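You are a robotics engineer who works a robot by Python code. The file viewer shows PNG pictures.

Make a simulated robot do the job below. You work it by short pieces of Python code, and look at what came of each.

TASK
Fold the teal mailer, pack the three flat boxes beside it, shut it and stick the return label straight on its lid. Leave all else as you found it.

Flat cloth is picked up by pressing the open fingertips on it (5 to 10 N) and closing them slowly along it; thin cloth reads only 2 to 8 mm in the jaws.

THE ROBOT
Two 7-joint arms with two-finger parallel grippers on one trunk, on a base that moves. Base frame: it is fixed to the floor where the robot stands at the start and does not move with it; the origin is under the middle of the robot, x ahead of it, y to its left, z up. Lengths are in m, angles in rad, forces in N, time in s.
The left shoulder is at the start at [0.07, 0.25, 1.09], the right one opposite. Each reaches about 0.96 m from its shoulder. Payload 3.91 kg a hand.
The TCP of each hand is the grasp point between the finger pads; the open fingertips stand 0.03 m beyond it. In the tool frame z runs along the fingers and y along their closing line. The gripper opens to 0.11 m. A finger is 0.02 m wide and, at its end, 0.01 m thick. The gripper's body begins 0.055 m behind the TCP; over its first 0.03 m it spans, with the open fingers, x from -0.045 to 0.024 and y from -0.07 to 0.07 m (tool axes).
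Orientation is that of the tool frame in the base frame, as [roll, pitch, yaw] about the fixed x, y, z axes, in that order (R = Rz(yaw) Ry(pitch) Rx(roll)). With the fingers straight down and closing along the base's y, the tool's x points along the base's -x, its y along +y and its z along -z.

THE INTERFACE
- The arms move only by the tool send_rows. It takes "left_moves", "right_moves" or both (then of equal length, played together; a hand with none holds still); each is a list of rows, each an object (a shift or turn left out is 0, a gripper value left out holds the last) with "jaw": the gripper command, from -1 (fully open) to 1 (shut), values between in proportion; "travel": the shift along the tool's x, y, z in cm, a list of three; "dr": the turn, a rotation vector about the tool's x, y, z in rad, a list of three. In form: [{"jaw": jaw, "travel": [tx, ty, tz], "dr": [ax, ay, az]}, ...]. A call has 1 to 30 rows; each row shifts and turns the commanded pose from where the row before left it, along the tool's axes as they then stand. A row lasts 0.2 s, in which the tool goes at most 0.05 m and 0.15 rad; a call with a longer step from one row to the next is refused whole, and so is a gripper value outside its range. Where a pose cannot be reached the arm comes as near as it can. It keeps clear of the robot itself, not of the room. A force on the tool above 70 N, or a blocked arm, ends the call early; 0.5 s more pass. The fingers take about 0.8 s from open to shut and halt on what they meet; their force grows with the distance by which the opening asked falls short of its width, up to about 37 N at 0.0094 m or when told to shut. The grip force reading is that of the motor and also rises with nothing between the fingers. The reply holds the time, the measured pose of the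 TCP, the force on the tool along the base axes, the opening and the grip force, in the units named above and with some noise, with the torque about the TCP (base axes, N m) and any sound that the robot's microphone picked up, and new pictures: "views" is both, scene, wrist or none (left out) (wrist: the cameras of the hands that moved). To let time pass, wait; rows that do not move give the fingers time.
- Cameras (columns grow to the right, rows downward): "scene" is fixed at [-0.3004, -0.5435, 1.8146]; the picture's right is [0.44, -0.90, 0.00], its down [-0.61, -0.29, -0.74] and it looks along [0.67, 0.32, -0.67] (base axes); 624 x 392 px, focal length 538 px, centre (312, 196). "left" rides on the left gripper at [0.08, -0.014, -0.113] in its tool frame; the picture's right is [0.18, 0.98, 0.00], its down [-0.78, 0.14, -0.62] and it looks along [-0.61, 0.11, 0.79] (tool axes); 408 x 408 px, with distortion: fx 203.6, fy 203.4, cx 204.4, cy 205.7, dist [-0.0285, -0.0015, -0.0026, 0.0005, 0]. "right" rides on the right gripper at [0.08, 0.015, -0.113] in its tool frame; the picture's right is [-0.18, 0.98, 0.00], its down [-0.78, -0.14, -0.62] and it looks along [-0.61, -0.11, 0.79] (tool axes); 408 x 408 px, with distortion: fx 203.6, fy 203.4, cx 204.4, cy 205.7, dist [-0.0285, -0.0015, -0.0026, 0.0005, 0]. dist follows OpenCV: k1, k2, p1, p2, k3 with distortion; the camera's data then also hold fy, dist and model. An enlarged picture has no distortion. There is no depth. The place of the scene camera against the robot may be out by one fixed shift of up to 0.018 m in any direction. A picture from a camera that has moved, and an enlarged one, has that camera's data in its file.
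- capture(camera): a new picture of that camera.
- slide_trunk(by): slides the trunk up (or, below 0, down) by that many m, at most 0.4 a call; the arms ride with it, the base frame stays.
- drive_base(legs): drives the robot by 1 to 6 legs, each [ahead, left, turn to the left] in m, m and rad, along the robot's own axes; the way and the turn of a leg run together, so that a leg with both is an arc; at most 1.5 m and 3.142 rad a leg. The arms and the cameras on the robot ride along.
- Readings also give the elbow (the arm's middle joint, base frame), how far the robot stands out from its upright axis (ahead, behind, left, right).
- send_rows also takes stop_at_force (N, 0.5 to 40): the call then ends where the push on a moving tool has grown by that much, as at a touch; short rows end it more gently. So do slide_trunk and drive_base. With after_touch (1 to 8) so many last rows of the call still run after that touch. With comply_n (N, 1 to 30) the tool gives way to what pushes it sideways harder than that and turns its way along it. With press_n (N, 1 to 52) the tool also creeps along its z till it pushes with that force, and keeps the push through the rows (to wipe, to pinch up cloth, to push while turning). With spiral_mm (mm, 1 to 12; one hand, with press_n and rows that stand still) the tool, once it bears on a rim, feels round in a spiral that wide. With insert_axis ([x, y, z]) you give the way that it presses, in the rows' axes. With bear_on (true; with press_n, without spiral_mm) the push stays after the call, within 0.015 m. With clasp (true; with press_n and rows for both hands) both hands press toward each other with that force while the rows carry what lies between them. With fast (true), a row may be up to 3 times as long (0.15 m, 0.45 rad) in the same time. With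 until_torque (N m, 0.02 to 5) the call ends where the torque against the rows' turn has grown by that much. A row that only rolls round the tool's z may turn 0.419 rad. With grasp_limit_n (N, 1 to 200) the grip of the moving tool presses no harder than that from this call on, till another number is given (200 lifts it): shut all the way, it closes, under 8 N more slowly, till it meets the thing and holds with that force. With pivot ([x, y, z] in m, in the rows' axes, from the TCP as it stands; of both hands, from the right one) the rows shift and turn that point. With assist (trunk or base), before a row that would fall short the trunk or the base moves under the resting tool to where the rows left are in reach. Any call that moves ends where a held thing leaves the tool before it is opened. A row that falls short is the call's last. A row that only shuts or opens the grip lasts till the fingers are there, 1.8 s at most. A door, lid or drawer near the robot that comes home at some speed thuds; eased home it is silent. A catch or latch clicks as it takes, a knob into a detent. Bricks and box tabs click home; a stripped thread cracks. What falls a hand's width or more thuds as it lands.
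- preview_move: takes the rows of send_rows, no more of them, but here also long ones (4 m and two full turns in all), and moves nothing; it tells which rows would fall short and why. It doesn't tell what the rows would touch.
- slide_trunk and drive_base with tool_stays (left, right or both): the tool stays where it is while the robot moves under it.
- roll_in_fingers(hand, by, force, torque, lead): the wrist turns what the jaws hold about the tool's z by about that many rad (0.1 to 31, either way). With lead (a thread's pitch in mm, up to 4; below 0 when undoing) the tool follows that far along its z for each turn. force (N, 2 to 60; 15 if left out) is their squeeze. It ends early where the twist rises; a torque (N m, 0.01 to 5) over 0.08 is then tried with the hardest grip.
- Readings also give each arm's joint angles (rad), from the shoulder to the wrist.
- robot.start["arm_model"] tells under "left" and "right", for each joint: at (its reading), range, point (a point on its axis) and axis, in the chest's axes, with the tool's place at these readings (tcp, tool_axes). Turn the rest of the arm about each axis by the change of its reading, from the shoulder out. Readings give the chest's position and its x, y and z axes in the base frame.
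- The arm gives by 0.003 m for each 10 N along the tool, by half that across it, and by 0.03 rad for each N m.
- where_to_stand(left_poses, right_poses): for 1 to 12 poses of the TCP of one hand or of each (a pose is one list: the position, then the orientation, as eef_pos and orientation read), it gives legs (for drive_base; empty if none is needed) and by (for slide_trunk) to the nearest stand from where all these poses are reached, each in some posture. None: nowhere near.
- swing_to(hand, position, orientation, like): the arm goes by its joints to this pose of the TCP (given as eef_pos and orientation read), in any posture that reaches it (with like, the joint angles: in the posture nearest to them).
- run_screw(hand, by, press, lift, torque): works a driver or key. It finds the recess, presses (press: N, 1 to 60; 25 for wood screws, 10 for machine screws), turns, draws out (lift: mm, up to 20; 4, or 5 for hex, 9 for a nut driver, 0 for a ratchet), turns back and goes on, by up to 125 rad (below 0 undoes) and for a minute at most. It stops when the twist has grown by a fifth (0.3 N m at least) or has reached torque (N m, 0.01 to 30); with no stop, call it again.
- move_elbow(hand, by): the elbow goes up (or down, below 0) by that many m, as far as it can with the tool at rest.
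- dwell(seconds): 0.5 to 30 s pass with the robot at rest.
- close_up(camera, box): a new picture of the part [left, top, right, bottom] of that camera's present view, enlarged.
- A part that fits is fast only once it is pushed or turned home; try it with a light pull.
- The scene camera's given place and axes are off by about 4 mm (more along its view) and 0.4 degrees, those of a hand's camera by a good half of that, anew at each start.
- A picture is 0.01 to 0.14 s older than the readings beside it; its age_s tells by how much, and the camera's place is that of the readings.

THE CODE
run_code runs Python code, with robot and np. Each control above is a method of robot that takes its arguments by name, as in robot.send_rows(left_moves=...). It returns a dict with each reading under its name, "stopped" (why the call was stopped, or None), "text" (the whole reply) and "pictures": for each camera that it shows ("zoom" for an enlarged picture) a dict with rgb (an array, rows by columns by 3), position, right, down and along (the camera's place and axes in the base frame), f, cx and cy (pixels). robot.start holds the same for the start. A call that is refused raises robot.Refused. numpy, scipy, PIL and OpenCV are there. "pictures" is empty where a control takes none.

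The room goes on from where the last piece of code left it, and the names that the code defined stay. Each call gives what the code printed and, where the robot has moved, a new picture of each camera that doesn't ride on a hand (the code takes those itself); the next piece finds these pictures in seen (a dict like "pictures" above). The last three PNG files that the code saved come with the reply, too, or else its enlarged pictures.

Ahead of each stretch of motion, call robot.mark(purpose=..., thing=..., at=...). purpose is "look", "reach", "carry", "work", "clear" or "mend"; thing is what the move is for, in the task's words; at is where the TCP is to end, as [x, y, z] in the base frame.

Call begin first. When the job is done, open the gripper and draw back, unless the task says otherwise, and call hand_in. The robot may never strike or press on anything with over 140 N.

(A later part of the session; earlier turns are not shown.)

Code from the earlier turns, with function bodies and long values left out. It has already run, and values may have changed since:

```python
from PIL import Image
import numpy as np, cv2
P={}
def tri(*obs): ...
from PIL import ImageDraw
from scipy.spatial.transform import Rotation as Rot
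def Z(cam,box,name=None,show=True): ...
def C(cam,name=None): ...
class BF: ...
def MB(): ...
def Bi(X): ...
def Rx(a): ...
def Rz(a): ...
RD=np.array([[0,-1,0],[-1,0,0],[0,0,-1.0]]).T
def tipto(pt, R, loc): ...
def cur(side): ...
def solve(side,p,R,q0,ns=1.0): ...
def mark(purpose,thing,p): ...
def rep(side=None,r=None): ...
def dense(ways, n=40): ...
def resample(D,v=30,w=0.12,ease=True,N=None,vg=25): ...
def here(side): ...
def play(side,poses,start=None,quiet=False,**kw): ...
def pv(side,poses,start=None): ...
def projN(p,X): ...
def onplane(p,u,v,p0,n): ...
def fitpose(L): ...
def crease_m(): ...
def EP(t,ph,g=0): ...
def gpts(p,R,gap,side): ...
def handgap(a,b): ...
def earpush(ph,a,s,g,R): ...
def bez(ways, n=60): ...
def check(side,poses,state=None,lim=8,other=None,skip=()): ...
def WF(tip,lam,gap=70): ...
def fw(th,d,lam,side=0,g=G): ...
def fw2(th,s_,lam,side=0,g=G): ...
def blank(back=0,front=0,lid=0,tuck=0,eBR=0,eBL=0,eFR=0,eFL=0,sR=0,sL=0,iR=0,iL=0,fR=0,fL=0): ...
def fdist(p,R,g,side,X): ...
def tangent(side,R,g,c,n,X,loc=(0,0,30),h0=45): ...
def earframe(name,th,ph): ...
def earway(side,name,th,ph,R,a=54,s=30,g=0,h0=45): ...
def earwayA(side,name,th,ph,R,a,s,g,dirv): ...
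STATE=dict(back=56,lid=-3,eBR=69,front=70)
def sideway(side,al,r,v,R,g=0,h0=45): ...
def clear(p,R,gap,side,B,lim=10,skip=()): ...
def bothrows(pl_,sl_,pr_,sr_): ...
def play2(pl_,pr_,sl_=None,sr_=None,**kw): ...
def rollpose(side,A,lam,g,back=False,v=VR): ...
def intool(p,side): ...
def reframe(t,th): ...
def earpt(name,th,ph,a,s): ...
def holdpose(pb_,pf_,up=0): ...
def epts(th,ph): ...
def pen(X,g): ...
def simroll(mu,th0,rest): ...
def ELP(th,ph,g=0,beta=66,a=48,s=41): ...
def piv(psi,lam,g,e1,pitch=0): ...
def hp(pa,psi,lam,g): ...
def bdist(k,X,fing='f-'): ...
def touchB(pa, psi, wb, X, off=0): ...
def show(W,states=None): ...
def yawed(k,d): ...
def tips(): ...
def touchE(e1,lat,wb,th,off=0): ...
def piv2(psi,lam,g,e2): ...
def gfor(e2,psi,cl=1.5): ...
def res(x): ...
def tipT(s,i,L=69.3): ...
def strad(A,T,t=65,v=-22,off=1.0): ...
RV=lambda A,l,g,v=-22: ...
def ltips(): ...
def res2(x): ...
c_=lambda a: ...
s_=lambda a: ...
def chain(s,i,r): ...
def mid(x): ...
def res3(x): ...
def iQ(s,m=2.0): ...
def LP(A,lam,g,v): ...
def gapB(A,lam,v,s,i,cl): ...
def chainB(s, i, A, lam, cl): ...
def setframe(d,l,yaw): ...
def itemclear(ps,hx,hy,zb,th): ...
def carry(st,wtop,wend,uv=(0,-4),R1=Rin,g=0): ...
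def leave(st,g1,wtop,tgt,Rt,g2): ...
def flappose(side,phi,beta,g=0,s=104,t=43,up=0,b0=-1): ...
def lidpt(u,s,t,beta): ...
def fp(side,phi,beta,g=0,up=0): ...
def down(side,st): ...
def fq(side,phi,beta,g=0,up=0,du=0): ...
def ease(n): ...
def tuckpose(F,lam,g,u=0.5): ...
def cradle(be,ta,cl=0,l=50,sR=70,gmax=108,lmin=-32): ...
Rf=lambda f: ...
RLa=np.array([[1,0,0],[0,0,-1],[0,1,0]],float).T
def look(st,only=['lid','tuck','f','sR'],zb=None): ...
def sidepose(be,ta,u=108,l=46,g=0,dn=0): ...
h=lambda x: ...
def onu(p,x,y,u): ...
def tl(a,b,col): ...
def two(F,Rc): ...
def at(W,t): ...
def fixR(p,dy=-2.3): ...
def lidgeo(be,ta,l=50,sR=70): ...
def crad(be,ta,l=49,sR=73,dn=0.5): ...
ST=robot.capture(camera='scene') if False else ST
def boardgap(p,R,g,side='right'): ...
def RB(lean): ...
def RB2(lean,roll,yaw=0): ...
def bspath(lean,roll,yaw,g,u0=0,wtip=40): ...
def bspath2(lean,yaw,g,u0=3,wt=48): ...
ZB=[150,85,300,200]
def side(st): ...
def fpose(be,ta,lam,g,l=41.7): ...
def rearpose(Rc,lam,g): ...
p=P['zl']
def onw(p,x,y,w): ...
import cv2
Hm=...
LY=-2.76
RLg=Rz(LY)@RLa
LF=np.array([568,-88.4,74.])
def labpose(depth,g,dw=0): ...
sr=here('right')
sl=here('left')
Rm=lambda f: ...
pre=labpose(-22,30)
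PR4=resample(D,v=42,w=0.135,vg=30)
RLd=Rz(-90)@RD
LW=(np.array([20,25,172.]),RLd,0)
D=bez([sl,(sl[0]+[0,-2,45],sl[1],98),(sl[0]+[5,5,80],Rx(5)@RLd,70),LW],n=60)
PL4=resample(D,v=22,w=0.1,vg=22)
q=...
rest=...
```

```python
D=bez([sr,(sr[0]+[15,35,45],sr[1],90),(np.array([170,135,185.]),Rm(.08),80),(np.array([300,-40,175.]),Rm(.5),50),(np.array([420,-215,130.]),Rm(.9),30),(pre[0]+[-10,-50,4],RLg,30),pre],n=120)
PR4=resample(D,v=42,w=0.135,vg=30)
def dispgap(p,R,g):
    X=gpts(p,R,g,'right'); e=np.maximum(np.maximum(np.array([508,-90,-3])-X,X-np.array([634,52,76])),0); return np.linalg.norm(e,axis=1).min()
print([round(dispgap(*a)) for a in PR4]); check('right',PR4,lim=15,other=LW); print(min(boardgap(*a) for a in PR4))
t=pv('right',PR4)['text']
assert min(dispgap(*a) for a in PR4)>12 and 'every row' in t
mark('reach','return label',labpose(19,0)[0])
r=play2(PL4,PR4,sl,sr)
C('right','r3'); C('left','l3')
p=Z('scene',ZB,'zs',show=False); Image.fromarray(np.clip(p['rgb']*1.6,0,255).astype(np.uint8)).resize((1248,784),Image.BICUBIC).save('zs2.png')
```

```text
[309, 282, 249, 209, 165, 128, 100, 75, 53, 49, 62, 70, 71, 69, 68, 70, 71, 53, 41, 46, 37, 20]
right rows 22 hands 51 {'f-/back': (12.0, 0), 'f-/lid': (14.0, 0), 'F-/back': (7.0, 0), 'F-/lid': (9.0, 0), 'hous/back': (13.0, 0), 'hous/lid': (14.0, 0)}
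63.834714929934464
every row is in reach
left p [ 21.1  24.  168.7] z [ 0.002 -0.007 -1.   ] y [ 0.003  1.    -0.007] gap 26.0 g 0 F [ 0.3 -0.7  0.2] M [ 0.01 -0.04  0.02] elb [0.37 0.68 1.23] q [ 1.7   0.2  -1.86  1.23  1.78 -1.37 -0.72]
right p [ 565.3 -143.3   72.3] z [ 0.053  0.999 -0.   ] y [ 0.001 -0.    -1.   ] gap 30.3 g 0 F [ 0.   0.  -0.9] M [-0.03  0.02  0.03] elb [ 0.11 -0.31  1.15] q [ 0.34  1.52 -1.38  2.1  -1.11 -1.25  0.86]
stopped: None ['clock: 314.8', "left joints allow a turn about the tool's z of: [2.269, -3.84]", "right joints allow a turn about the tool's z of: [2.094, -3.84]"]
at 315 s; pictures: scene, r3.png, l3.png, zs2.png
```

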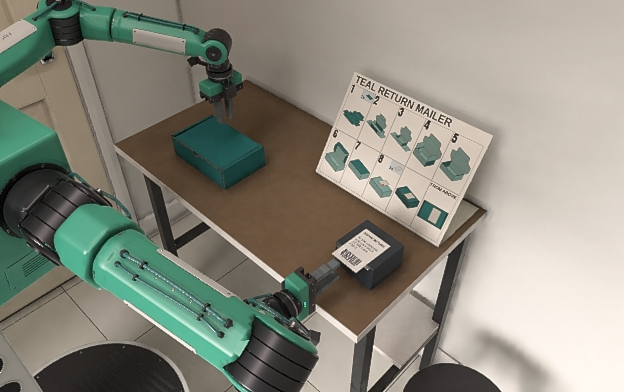

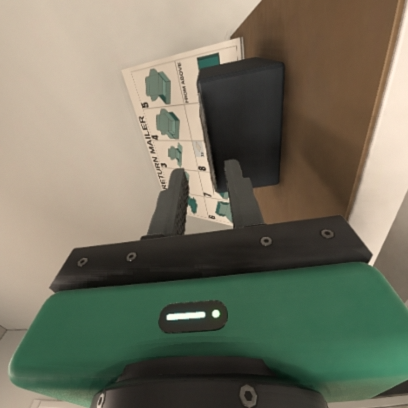

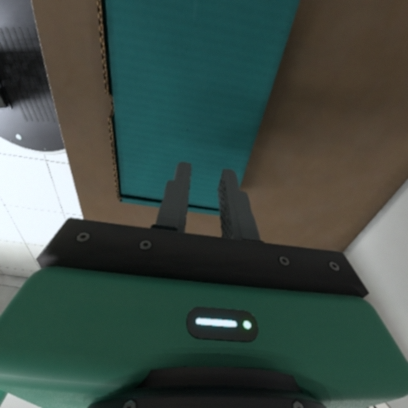

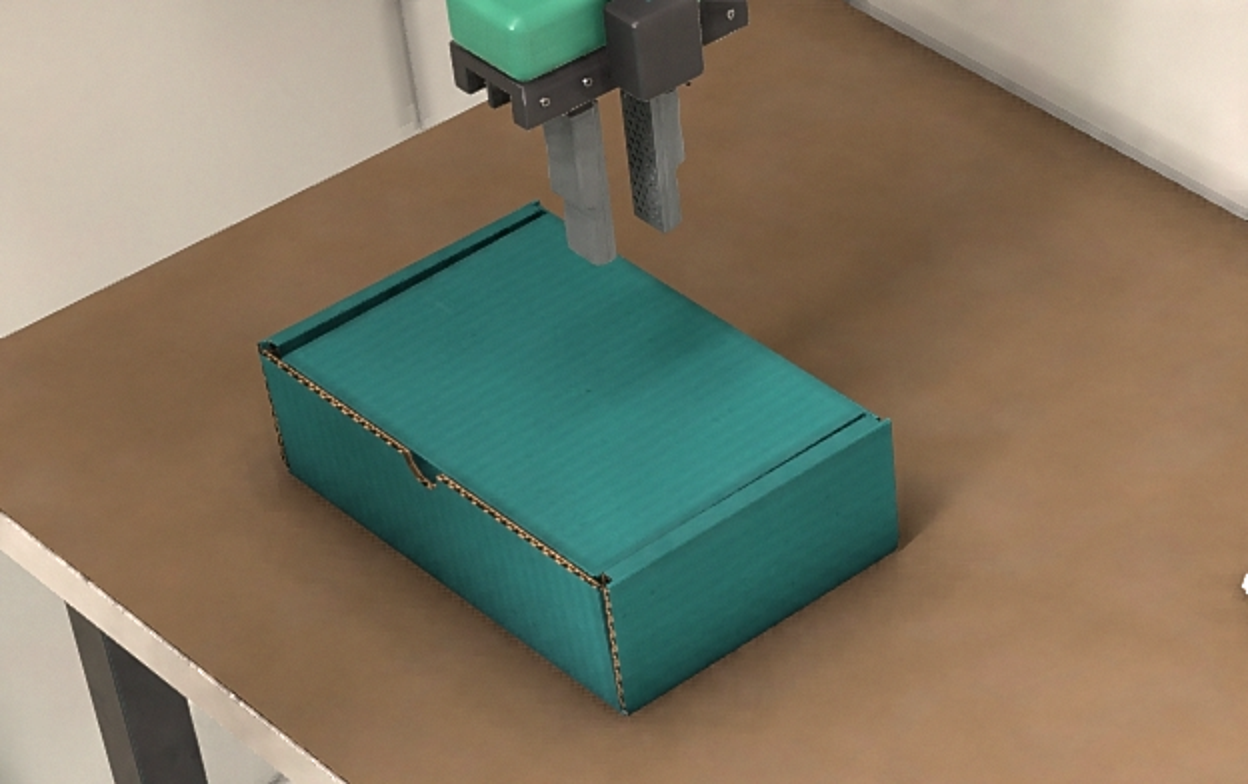

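```python
P['z4']=fixR(Z('right',[140,50,290,200],'z4',show=False)); Image.fromarray(np.clip(P['z4']['rgb']*2.0,0,255).astype(np.uint8)).resize((816,816),Image.BICUBIC).save('z4b.png')
p=Z('scene',[300,215,410,300],'zl2',show=False); im=Image.fromarray(np.clip(p['rgb']*1.2,0,255).astype(np.uint8)).resize((1248,784),Image.BICUBIC)
d=ImageDraw.Draw(im); pp,RR=cur('right')
def tl(p,d,a,b,col,sc=2):
    X=np.array([pp+RR@np.array(a,float),pp+RR@np.array(b,float)]); uv,_=projN(p,BF.O+(X/1000)@MB().T); uv=(uv+.5)*sc; d.line([tuple(uv[0]),tuple(uv[1])],fill=col)
for y in(15,-15,-25):
    tl(p,d,[-10,y,30],[10,y,30],(255,0,0)); tl(p,d,[10,y,30],[10,y,0],(255,0,0)); tl(p,d,[-10,y,30],[-10,y,0],(255,0,0))
im.save('zl2.png')
```

```text
at 316 s; pictures: z4b.png, zl2.png
```

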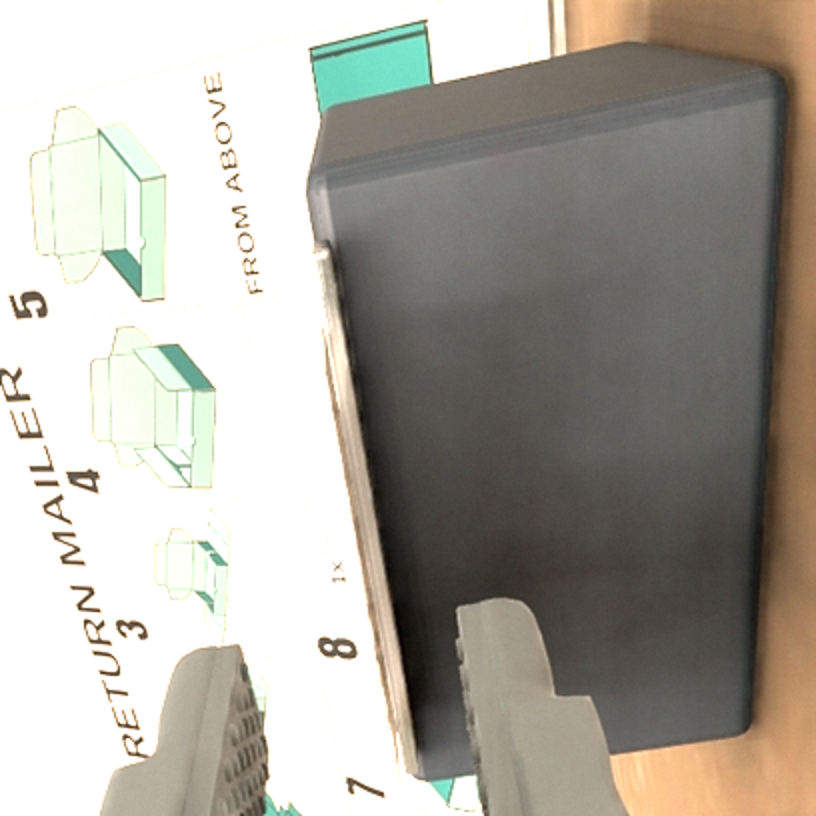

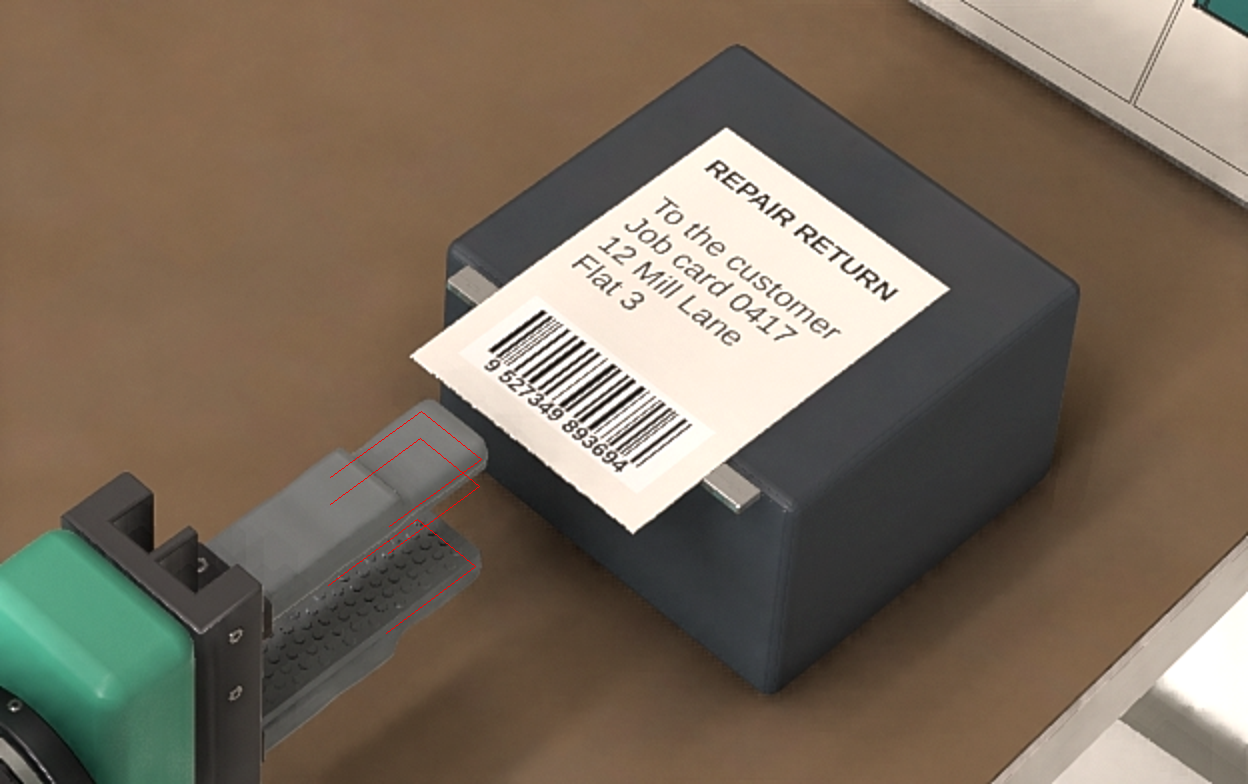

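```python
P['z5']=fixR(Z('right',[170,80,240,150],'z5',show=False)); P['z6']=fixR(Z('right',[180,135,250,205],'z6',show=False))
a=np.hstack([P['z5']['rgb'],P['z6']['rgb']]); Image.fromarray(np.clip(a*1.25,0,255).astype(np.uint8)).resize((1632,816),Image.BICUBIC).save('z56.png')
```

```text
at 316 s; pictures: z56.png
```

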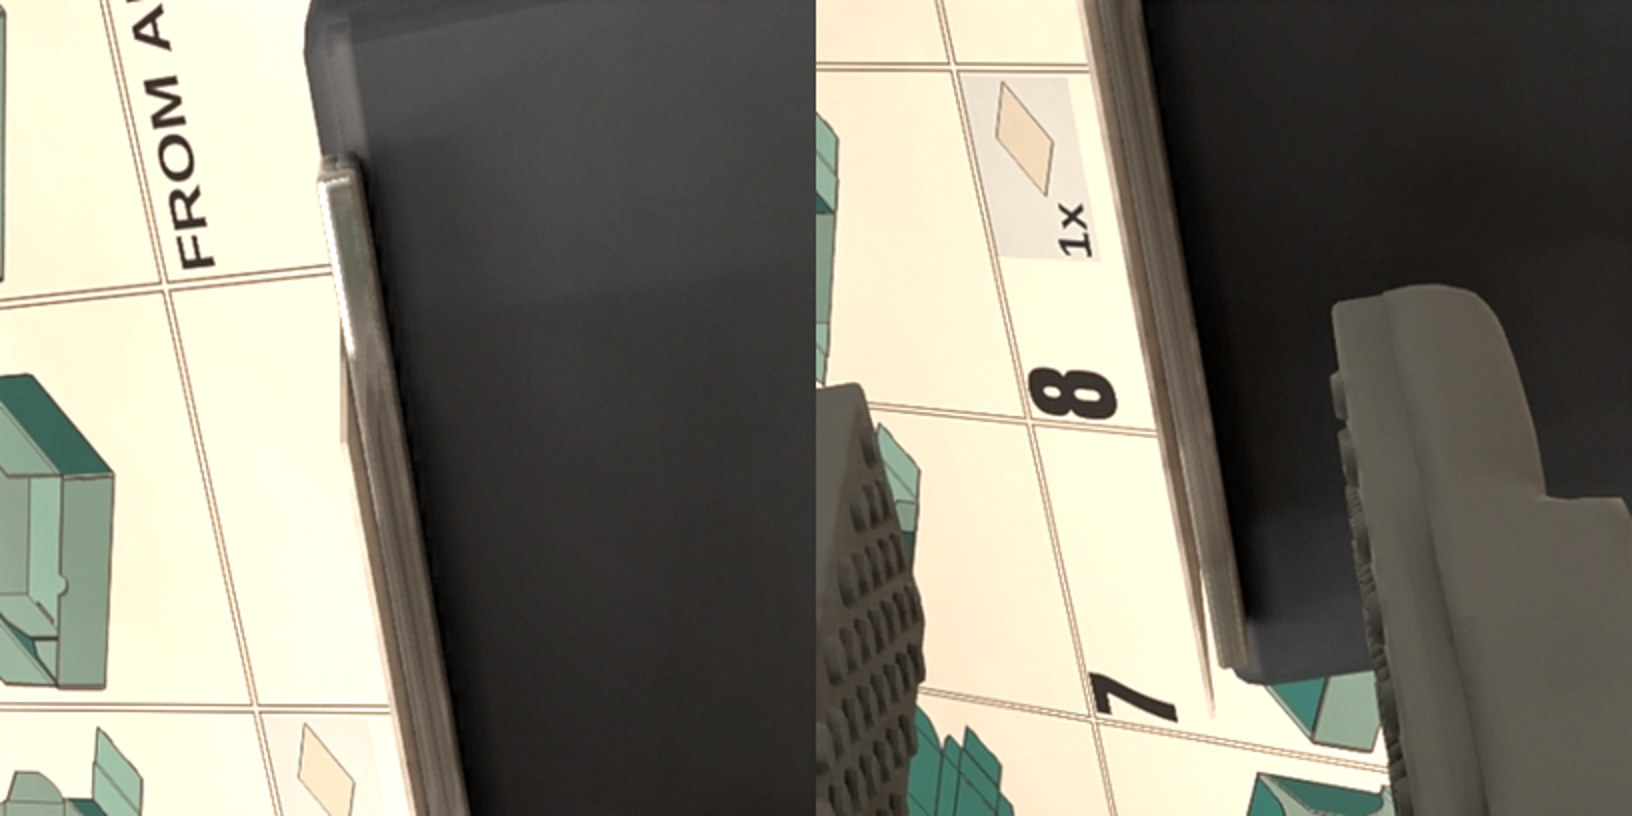

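```python
ps=P['zl2']
# scene-camera offset from the finger (real minus projected, in 2x px)
for off in[(0,0),(7,-10)]:
    o=[]
    for nm,a,pz,b in(('FR',(635,534),'z5',(342,443)),('FL',(411,357),'z6',(1213-816,719)),('barR',(741,509),'z5',(320,180)),('barL',(448,283),'z6',(1220-816,664))):
        X,e=tri((ps,h(a[0]-off[0]),h(a[1]-off[1])),(P[pz],h(b[0]),h(b[1]))); o.append(Bi(X)); print(off,nm,np.round(Bi(X),1),e)
    print('mid',(o[0]+o[1])/2,'width',np.linalg.norm(o[0]-o[1]),'yaw',np.degrees(np.arctan2(*(o[0]-o[1])[1::-1])))
print(cur('right')[0],Bi(P['z5']['position']))
```

```text
(0, 0) FR [605.9 -89.   72.1] [0.0006, 0.0006]
(0, 0) FL [529.2 -84.9  71.7] [0.0004, 0.0004]
(0, 0) barR [619.1 -65.4  71.8] [0.0006, 0.0006]
(0, 0) barL [519.4 -60.2  71.8] [0.0006, 0.0006]
mid [567.5445 -86.9405  71.8959] width 76.8043228785375 yaw -3.1147330374705073
(7, -10) FR [606.6 -92.4  71.8] [0.0006, 0.0006]
(7, -10) FL [530.6 -88.1  71.6] [0.0009, 0.0009]
(7, -10) barR [619.5 -68.7  71.6] [0.0004, 0.0004]
(7, -10) barL [520.9 -63.7  71.7] [0.0011, 0.0011]
mid [568.5871 -90.2373  71.7186] width 76.06439087190678 yaw -3.1906238534788396
[ 565.2799 -143.2524   72.3219] [ 639.9181 -257.9406   60.3447]
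at 316 s; pictures: none, as the robot has not moved
```

```python
LY=-2.85; RLg=Rz(LY)@RLa; LF=np.array([568.3,-89,72.0])
sr=here('right'); G=labpose(18,14)
PG=resample(dense([sr,labpose(-4,24),G]),N=4)+[(G[0],G[1],0)]
mark('reach','return label',G[0])
r=play('right',PG,sr)
P['z4']=fixR(Z('right',[150,90,270,210],'z4',show=False)); Image.fromarray(np.clip(P['z4']['rgb']*1.3,0,255).astype(np.uint8)).resize((816,816),Image.BICUBIC).save('z4b.png')
p=Z('scene',[300,215,410,300],'zl3',show=False); Image.fromarray(np.clip(p['rgb']*1.2,0,255).astype(np.uint8)).resize((1248,784),Image.BICUBIC).save('zl2.png')
```

```text
right p [567.4 -99.5  72.7] z [ 0.045  0.999 -0.   ] y [-0.001 -0.    -1.   ] gap 0.0 g 26 F [-0.3  0.1 -0.1] M [0.01 0.   0.01] elb [ 0.12 -0.31  1.14] q [ 0.39  1.48 -1.32  2.02 -1.06 -1.14  0.85]
stopped: None ['clock: 318.1', "right joints allow a turn about the tool's z of: [2.094, -3.84]"]
at 318 s; pictures: scene, z4b.png, zl2.png
```

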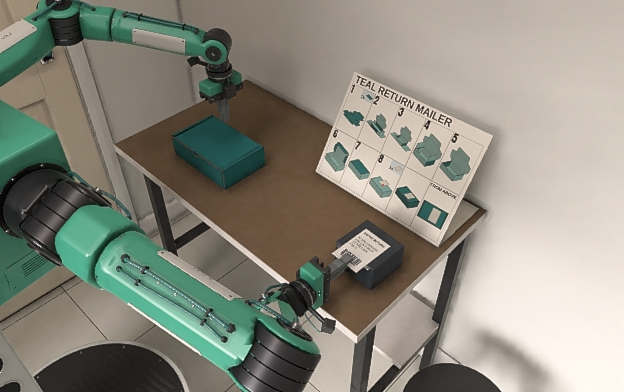

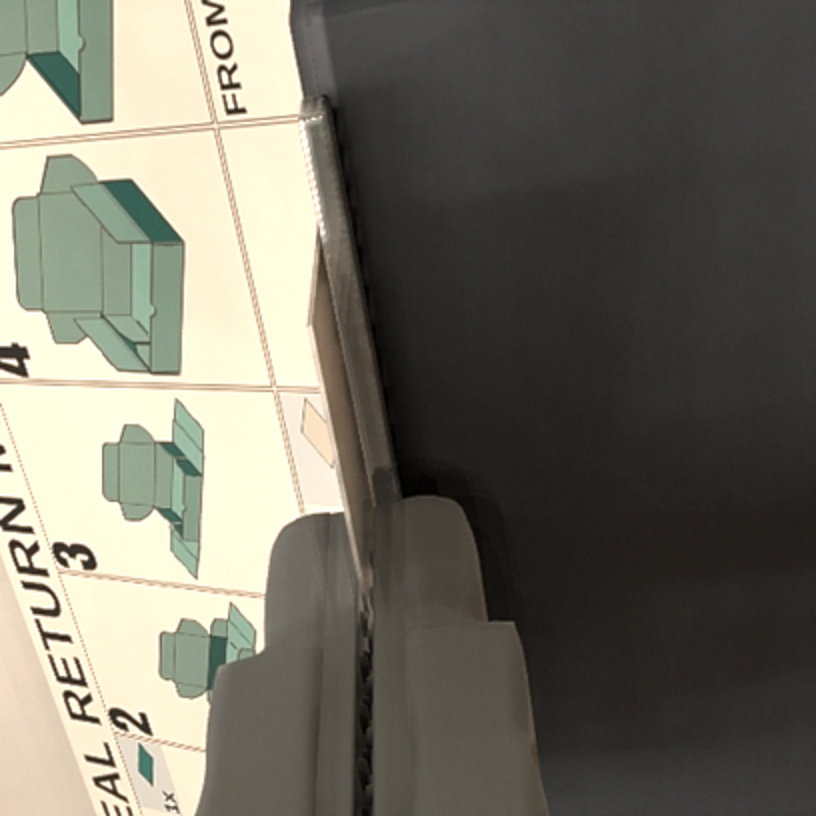

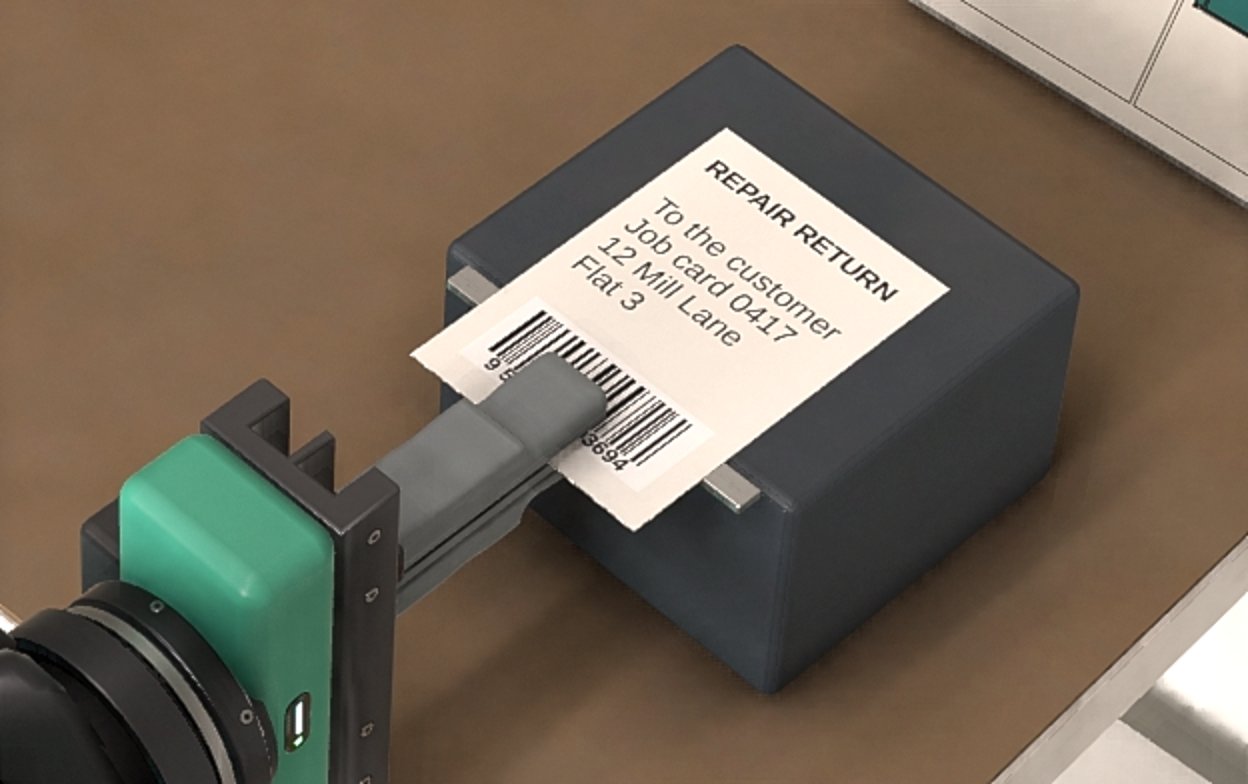

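```python
sr=here('right'); T0=sr[0]+sr[1]@[0,0,30]
def peel(dv,dw,pit): 
    R=Rz(LY)@Rx(-pit)@RLa; return (tipto(T0+RLg[:,2]*dv+[0,0,dw],R,[0,0,30]),R,0)
W=[sr,peel(0.5,8,8),peel(2,20,15),peel(6,40,20),peel(11,62,20)]
PP=resample(dense(W),v=9,w=0.08)
print(len(PP))
mark('work','return label',PP[-1][0])
r=play('right',PP,sr,stop_at_force=8)
C('right','r3')
p=Z('scene',[295,200,415,300],'zl3',show=False); Image.fromarray(np.clip(p['rgb']*1.2,0,255).astype(np.uint8)).resize((1248,784),Image.BICUBIC).save('zl2.png')
```

```text
10
right p [566.7 -86.6 143.8] z [ 0.048  0.939 -0.339] y [-0.018 -0.339 -0.941] gap 0.0 g 27 F [0.5 0.2 0.4] M [-0.01  0.04 -0.01] elb [ 0.09 -0.32  1.21] q [ 0.61  1.69 -1.24  2.23 -0.4  -0.78  0.45]
stopped: None ['clock: 321.5', "right joints allow a turn about the tool's z of: [2.618, -3.491]"]
at 322 s; pictures: scene, r3.png, zl2.png
```

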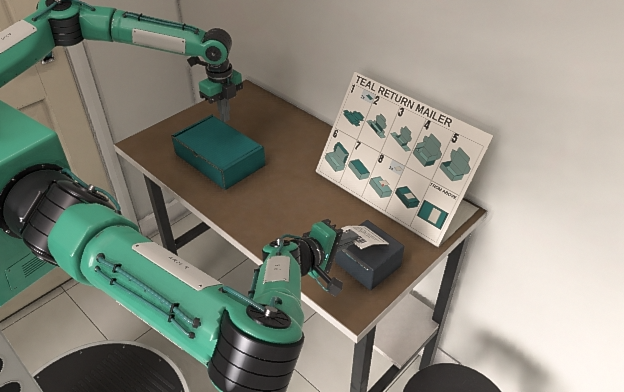

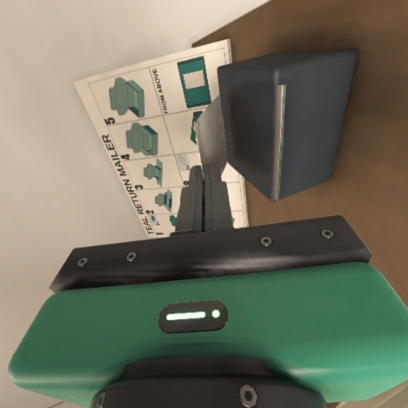

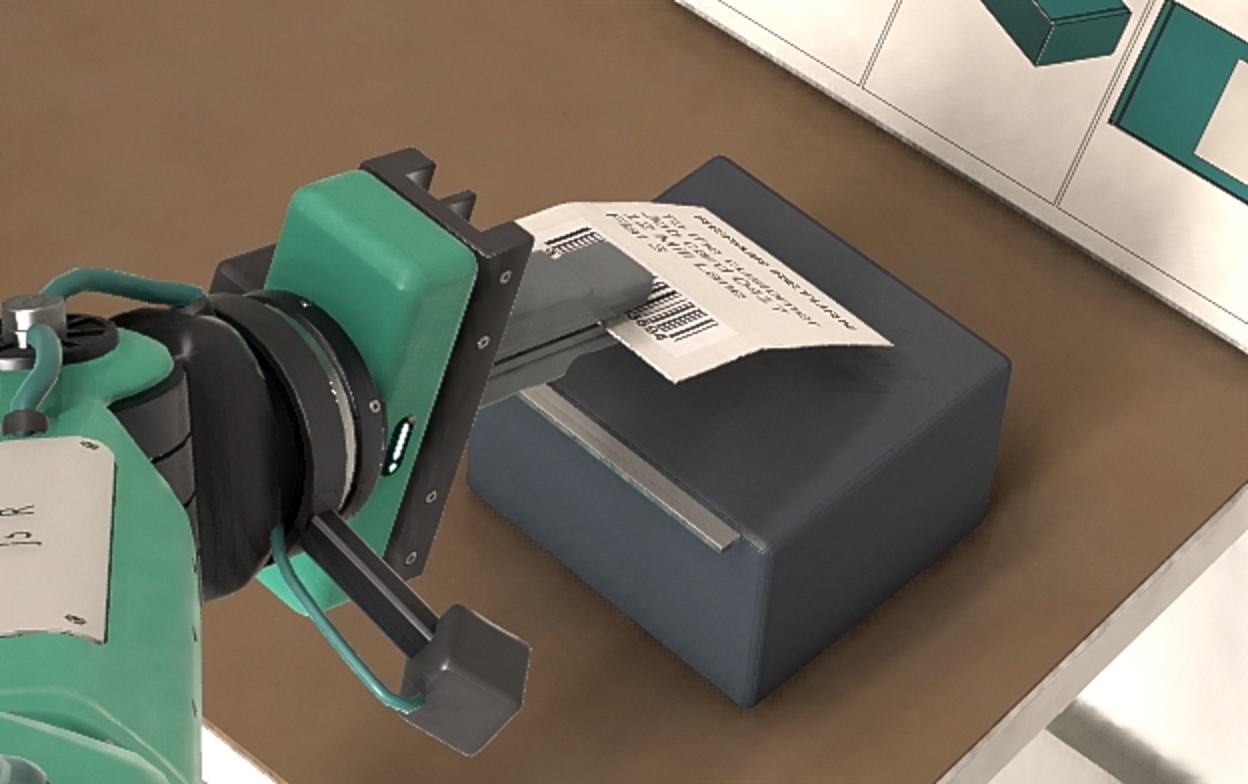

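```python
P['z4']=fixR(Z('right',[160,80,270,190],'z4',show=False)); Image.fromarray(np.clip(P['z4']['rgb']*1.5,0,255).astype(np.uint8)).resize((816,816),Image.BICUBIC).save('z4b.png')
p=Z('scene',[335,215,400,260],'zl4',show=False); Image.fromarray(np.clip(p['rgb']*1.1,0,255).astype(np.uint8)).resize((1248,784),Image.BICUBIC).save('zl2.png')
```

```text
at 322 s; pictures: z4b.png, zl2.png
```

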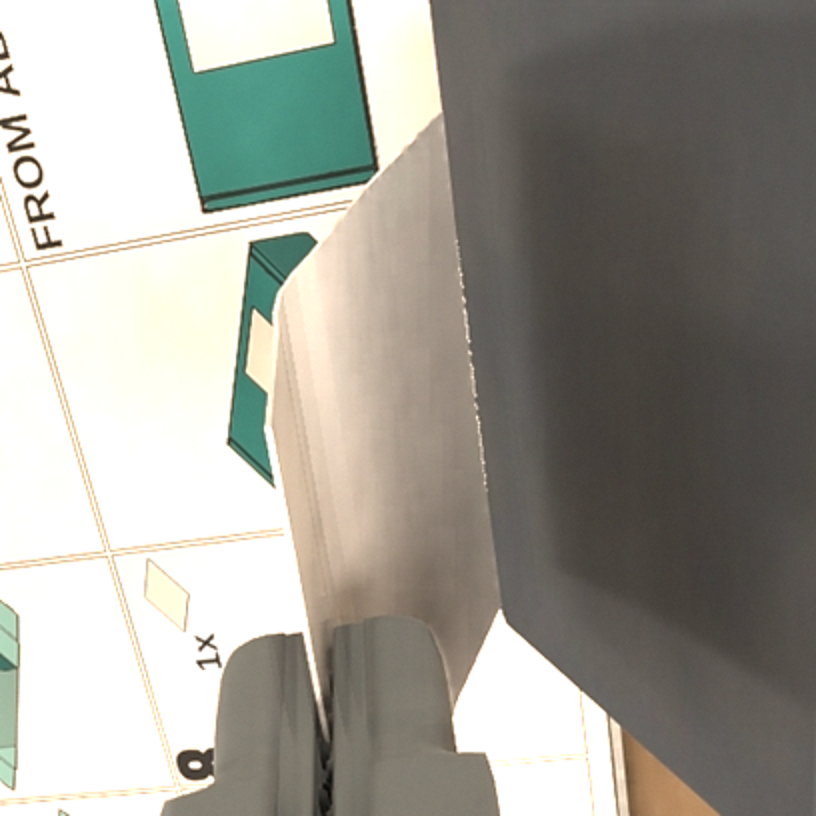

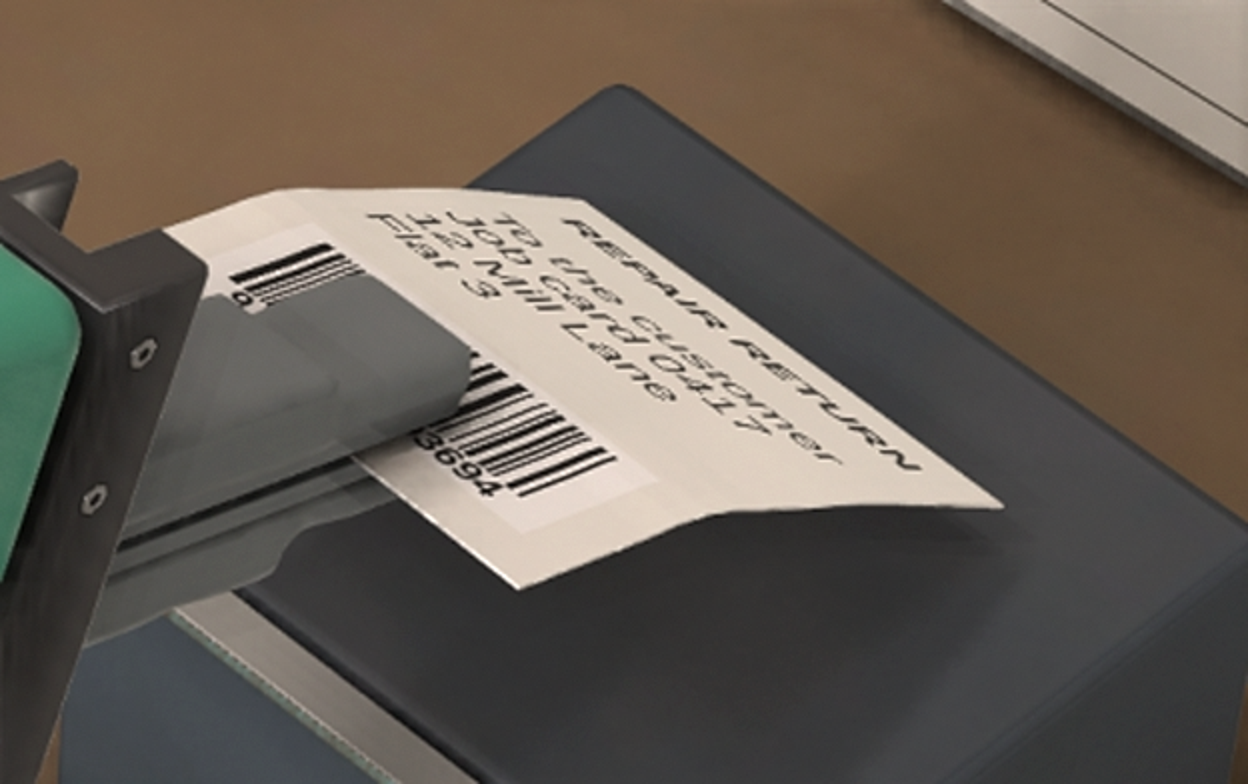

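```python
ps=P['zl4']; pp,RR=cur('right')
sc_=ps['f']/P['zl2']['f']; off=np.array([4,-6])*sc_
for nm,a,b in(('near R',(519,589),(266,430)),('hinge1 R',(700,516),(276,297)),('hinge2 R',(850,505),(355,203)),('far R',(1004,507),(443,113)),('far L',(585,200),(500,607))):
    X,e=tri((ps,h(a[0]-off[0]),h(a[1]-off[1])),(P['z4'],h(b[0]),h(b[1]))); X=Bi(X); print(nm,np.round(X,1),'tool',np.round(RR.T@(X-pp),1),e)
# box pose from the left camera and the scene camera
P['z7']=Z('left',[60,0,330,270],'z7',show=False); Image.fromarray(np.clip(P['z7']['rgb']*1.8,0,255).astype(np.uint8)).resize((1224,1224),Image.BICUBIC).save('z7b.png')
p=Z('scene',[165,105,275,195],'zs',show=False); Image.fromarray(np.clip(p['rgb']*1.6,0,255).astype(np.uint8)).resize((1248,784),Image.BICUBIC).save('zs2.png')
```

```text
near R [606.2 -79.7 142. ] tool [39.1 -1.4  9. ] [0.0005, 0.0005]
hinge1 R [608.5 -46.1 130. ] tool [39.7 -1.5 44.7] [0.0008, 0.0008]
hinge2 R [610.1 -16.2 109.9] tool [39.8  7.3 79.8] [0.0005, 0.0005]
far R [612.   17.4  84. ] tool [ 40.   20.2 120.1] [0.0009, 0.0009]
far L [535.6  23.   83.2] tool [-36.6  20.5 122.1] [0.0006, 0.0006]
at 322 s; pictures: z7b.png, zs2.png
```

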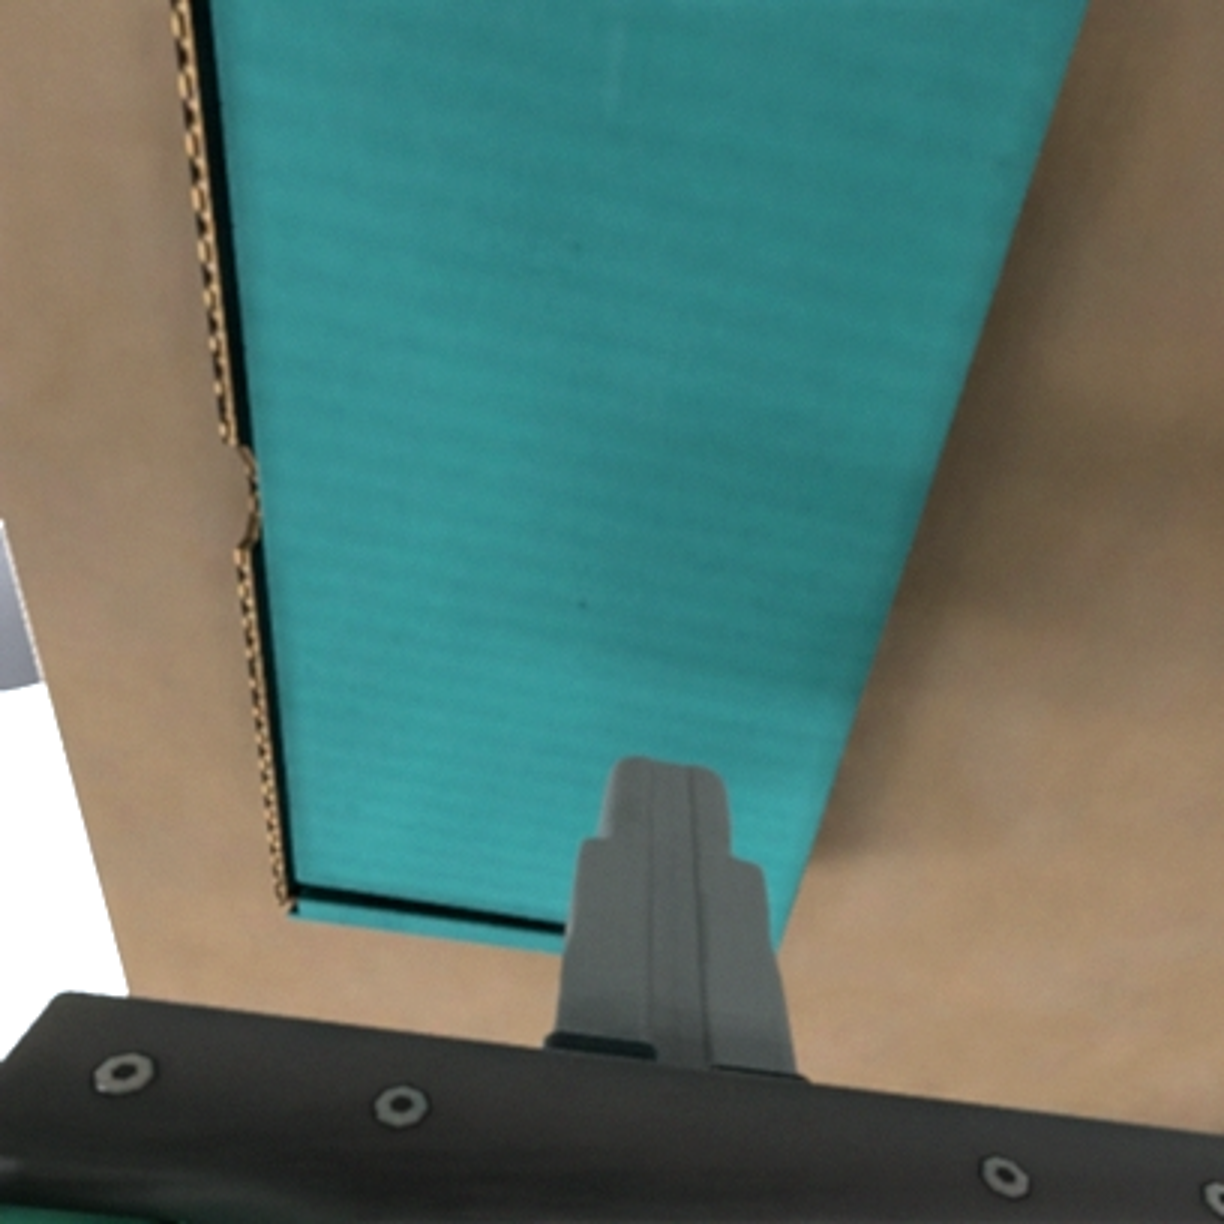

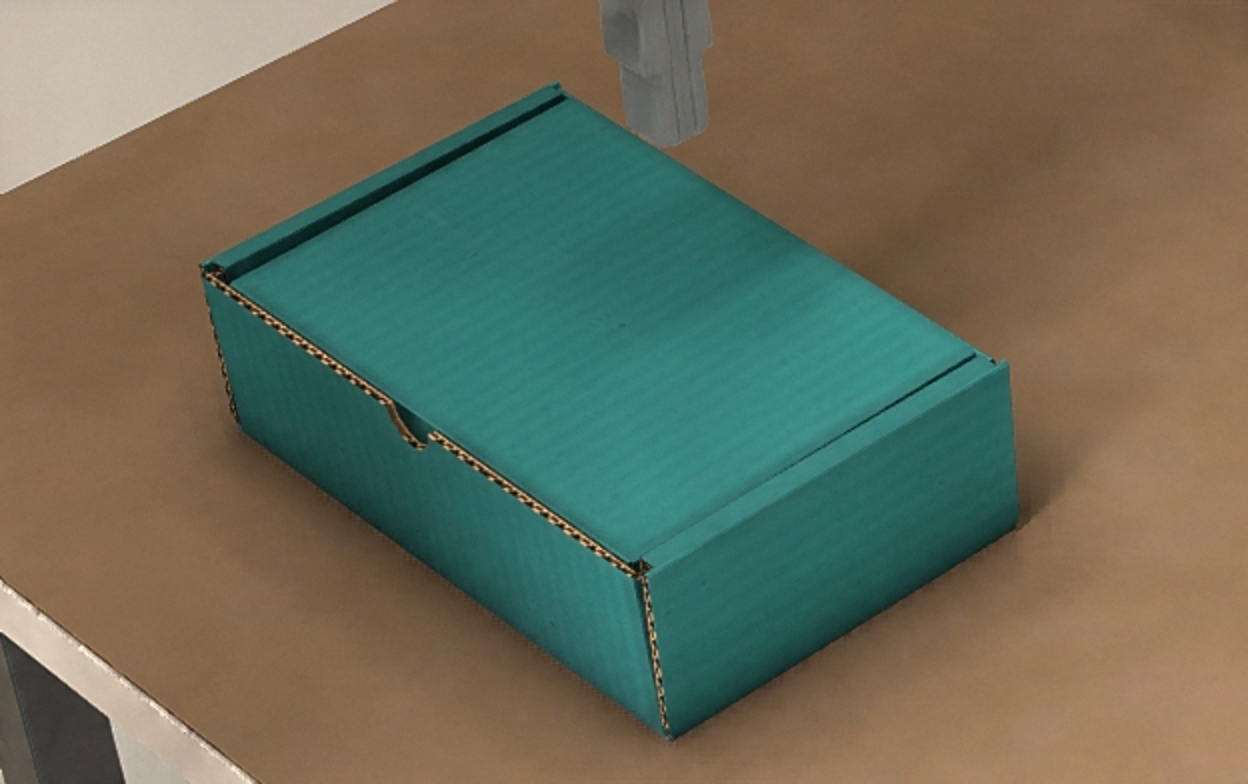

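```python
p=P['z7']; h3=lambda x:(x+0.5)/3-0.5
def onw3(x,y,w): return np.round(onplane(p,h3(x),h3(y),[0,0,w],[0,0,1]),1)
fw=[onw3(181,2,66),onw3(226,430,66),onw3(243,555,66),onw3(284,900,66)]; bk=[onw3(1088,2,66.5),onw3(938,470,66.5),onw3(779,948,66.5)]
print('front wall mid',fw); print('back edge',bk); print('notch',onw3(228,442,66),onw3(242,548,66),'right outer',onw3(292,916,66.5),onw3(560,952,66.5))
for L in(fw,bk): L=np.array(L); k=np.polyfit(L[:,0],L[:,1],1); print(np.degrees(k[0]),k[1])
ps=P['zs']
Cn=[onw(ps,*a,66.5) for a in[(200,265),(558,82),(1008,364),(650,576)]]; print(Cn,np.mean(Cn,0))
print('yaw',np.degrees(np.arctan2(*(Cn[2]-Cn[1]+Cn[3]-Cn[0])[1::-1])),np.degrees(np.arctan2(*(Cn[1]-Cn[0]+Cn[2]-Cn[3])[1::-1])))
```

```text
front wall mid [array([-74.6, -77.1,  66. ]), array([ -9.4, -77.4,  66. ]), array([ 16.5, -76.7,  66. ]), array([117.4, -75.6,  66. ])]
back edge [array([-101.2,   74.9,   66.5]), array([-29.1,  76.1,  66.5]), array([107.8,  76.6,  66.5])]
notch [ -7.1 -77.3  66. ] [ 15.  -76.8  66. ] right outer [122.8 -73.5  66.5] [122.    9.1  66.5]
0.49700699929233744 -76.80821324657525
0.4323554630223036 75.9232618644321
[array([-118.4,  -72.8,   66.5]), array([-118.6,   78.1,   66.5]), array([115.5,  79.5,  66.5]), array([116.2, -69.9,  66.5])] [-1.325  3.725 66.5  ]
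yaw 0.5256346064576128 90.171715108801
at 322 s; pictures: none, as the robot has not moved
```

```python
reframe((3,-0.3),0.45)
RP=Rz(0.46)@Rx(-20)@RLa; FE=np.array([1.9,21.5,121.]); H1=np.array([1.4,0,47.5])
sr=here('right'); hov=(tipto([20,57,67.5+10],RP,FE),RP,0); print(sr[0],hov[0])
D=bez([sr,(sr[0]+[-70,0,14],sr[1],0),(hov[0]+[160,-6,10],RP,0),hov],n=80)
PC=resample(D,v=42,w=0.1)
check('right',PC,lim=20); pv('right',PC)
mark('carry','return label',tipto([20,-18.8,69.4],RP,H1))
r=play('right',PC,sr); rep('left')
P['z7']=Z('left',[60,0,330,270],'z7',show=False); Image.fromarray(np.clip(P['z7']['rgb']*1.3,0,255).astype(np.uint8)).resize((1224,1224),Image.BICUBIC).save('z7b.png')
p=Z('scene',[165,105,275,195],'zs',show=False); Image.fromarray(np.clip(p['rgb']*1.3,0,255).astype(np.uint8)).resize((1248,784),Image.BICUBIC).save('zs2.png')
C('right','r3')
```

```text
[562.9857 -90.7415 143.8219] [ 18.9539 -49.3612 139.0878]
right rows 15 hands 32 {}
every row is in reach
right p [ 18.4 -49.9 140.4] z [-0.007  0.939 -0.344] y [ 0.002 -0.344 -0.939] gap 0.0 g 27 F [-0.3  0.1  0.2] M [-0.01 -0.   -0.01] elb [0.36 0.05 0.94] q [ 0.88  0.21 -1.33  1.85 -0.31 -1.68 -0.2 ]
stopped: None ['clock: 325.5', "right joints allow a turn about the tool's z of: [2.443, -4.014]"]
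left p [ 17.2  24.4 169.1] z [ 0.001 -0.009 -1.   ] y [ 0.014  1.    -0.009] gap 0.1 g 7 F [ 0.3  0.4 -0.8] M [-0.02 -0.02 -0.02] elb [0.37 0.68 1.23] q [ 1.7   0.2  -1.85  1.23  1.78 -1.38 -0.72]
stopped: None ['clock: 325.5', "right joints allow a turn about the tool's z of: [2.443, -4.014]"]
at 326 s; pictures: scene, z7b.png, zs2.png, r3.png
```

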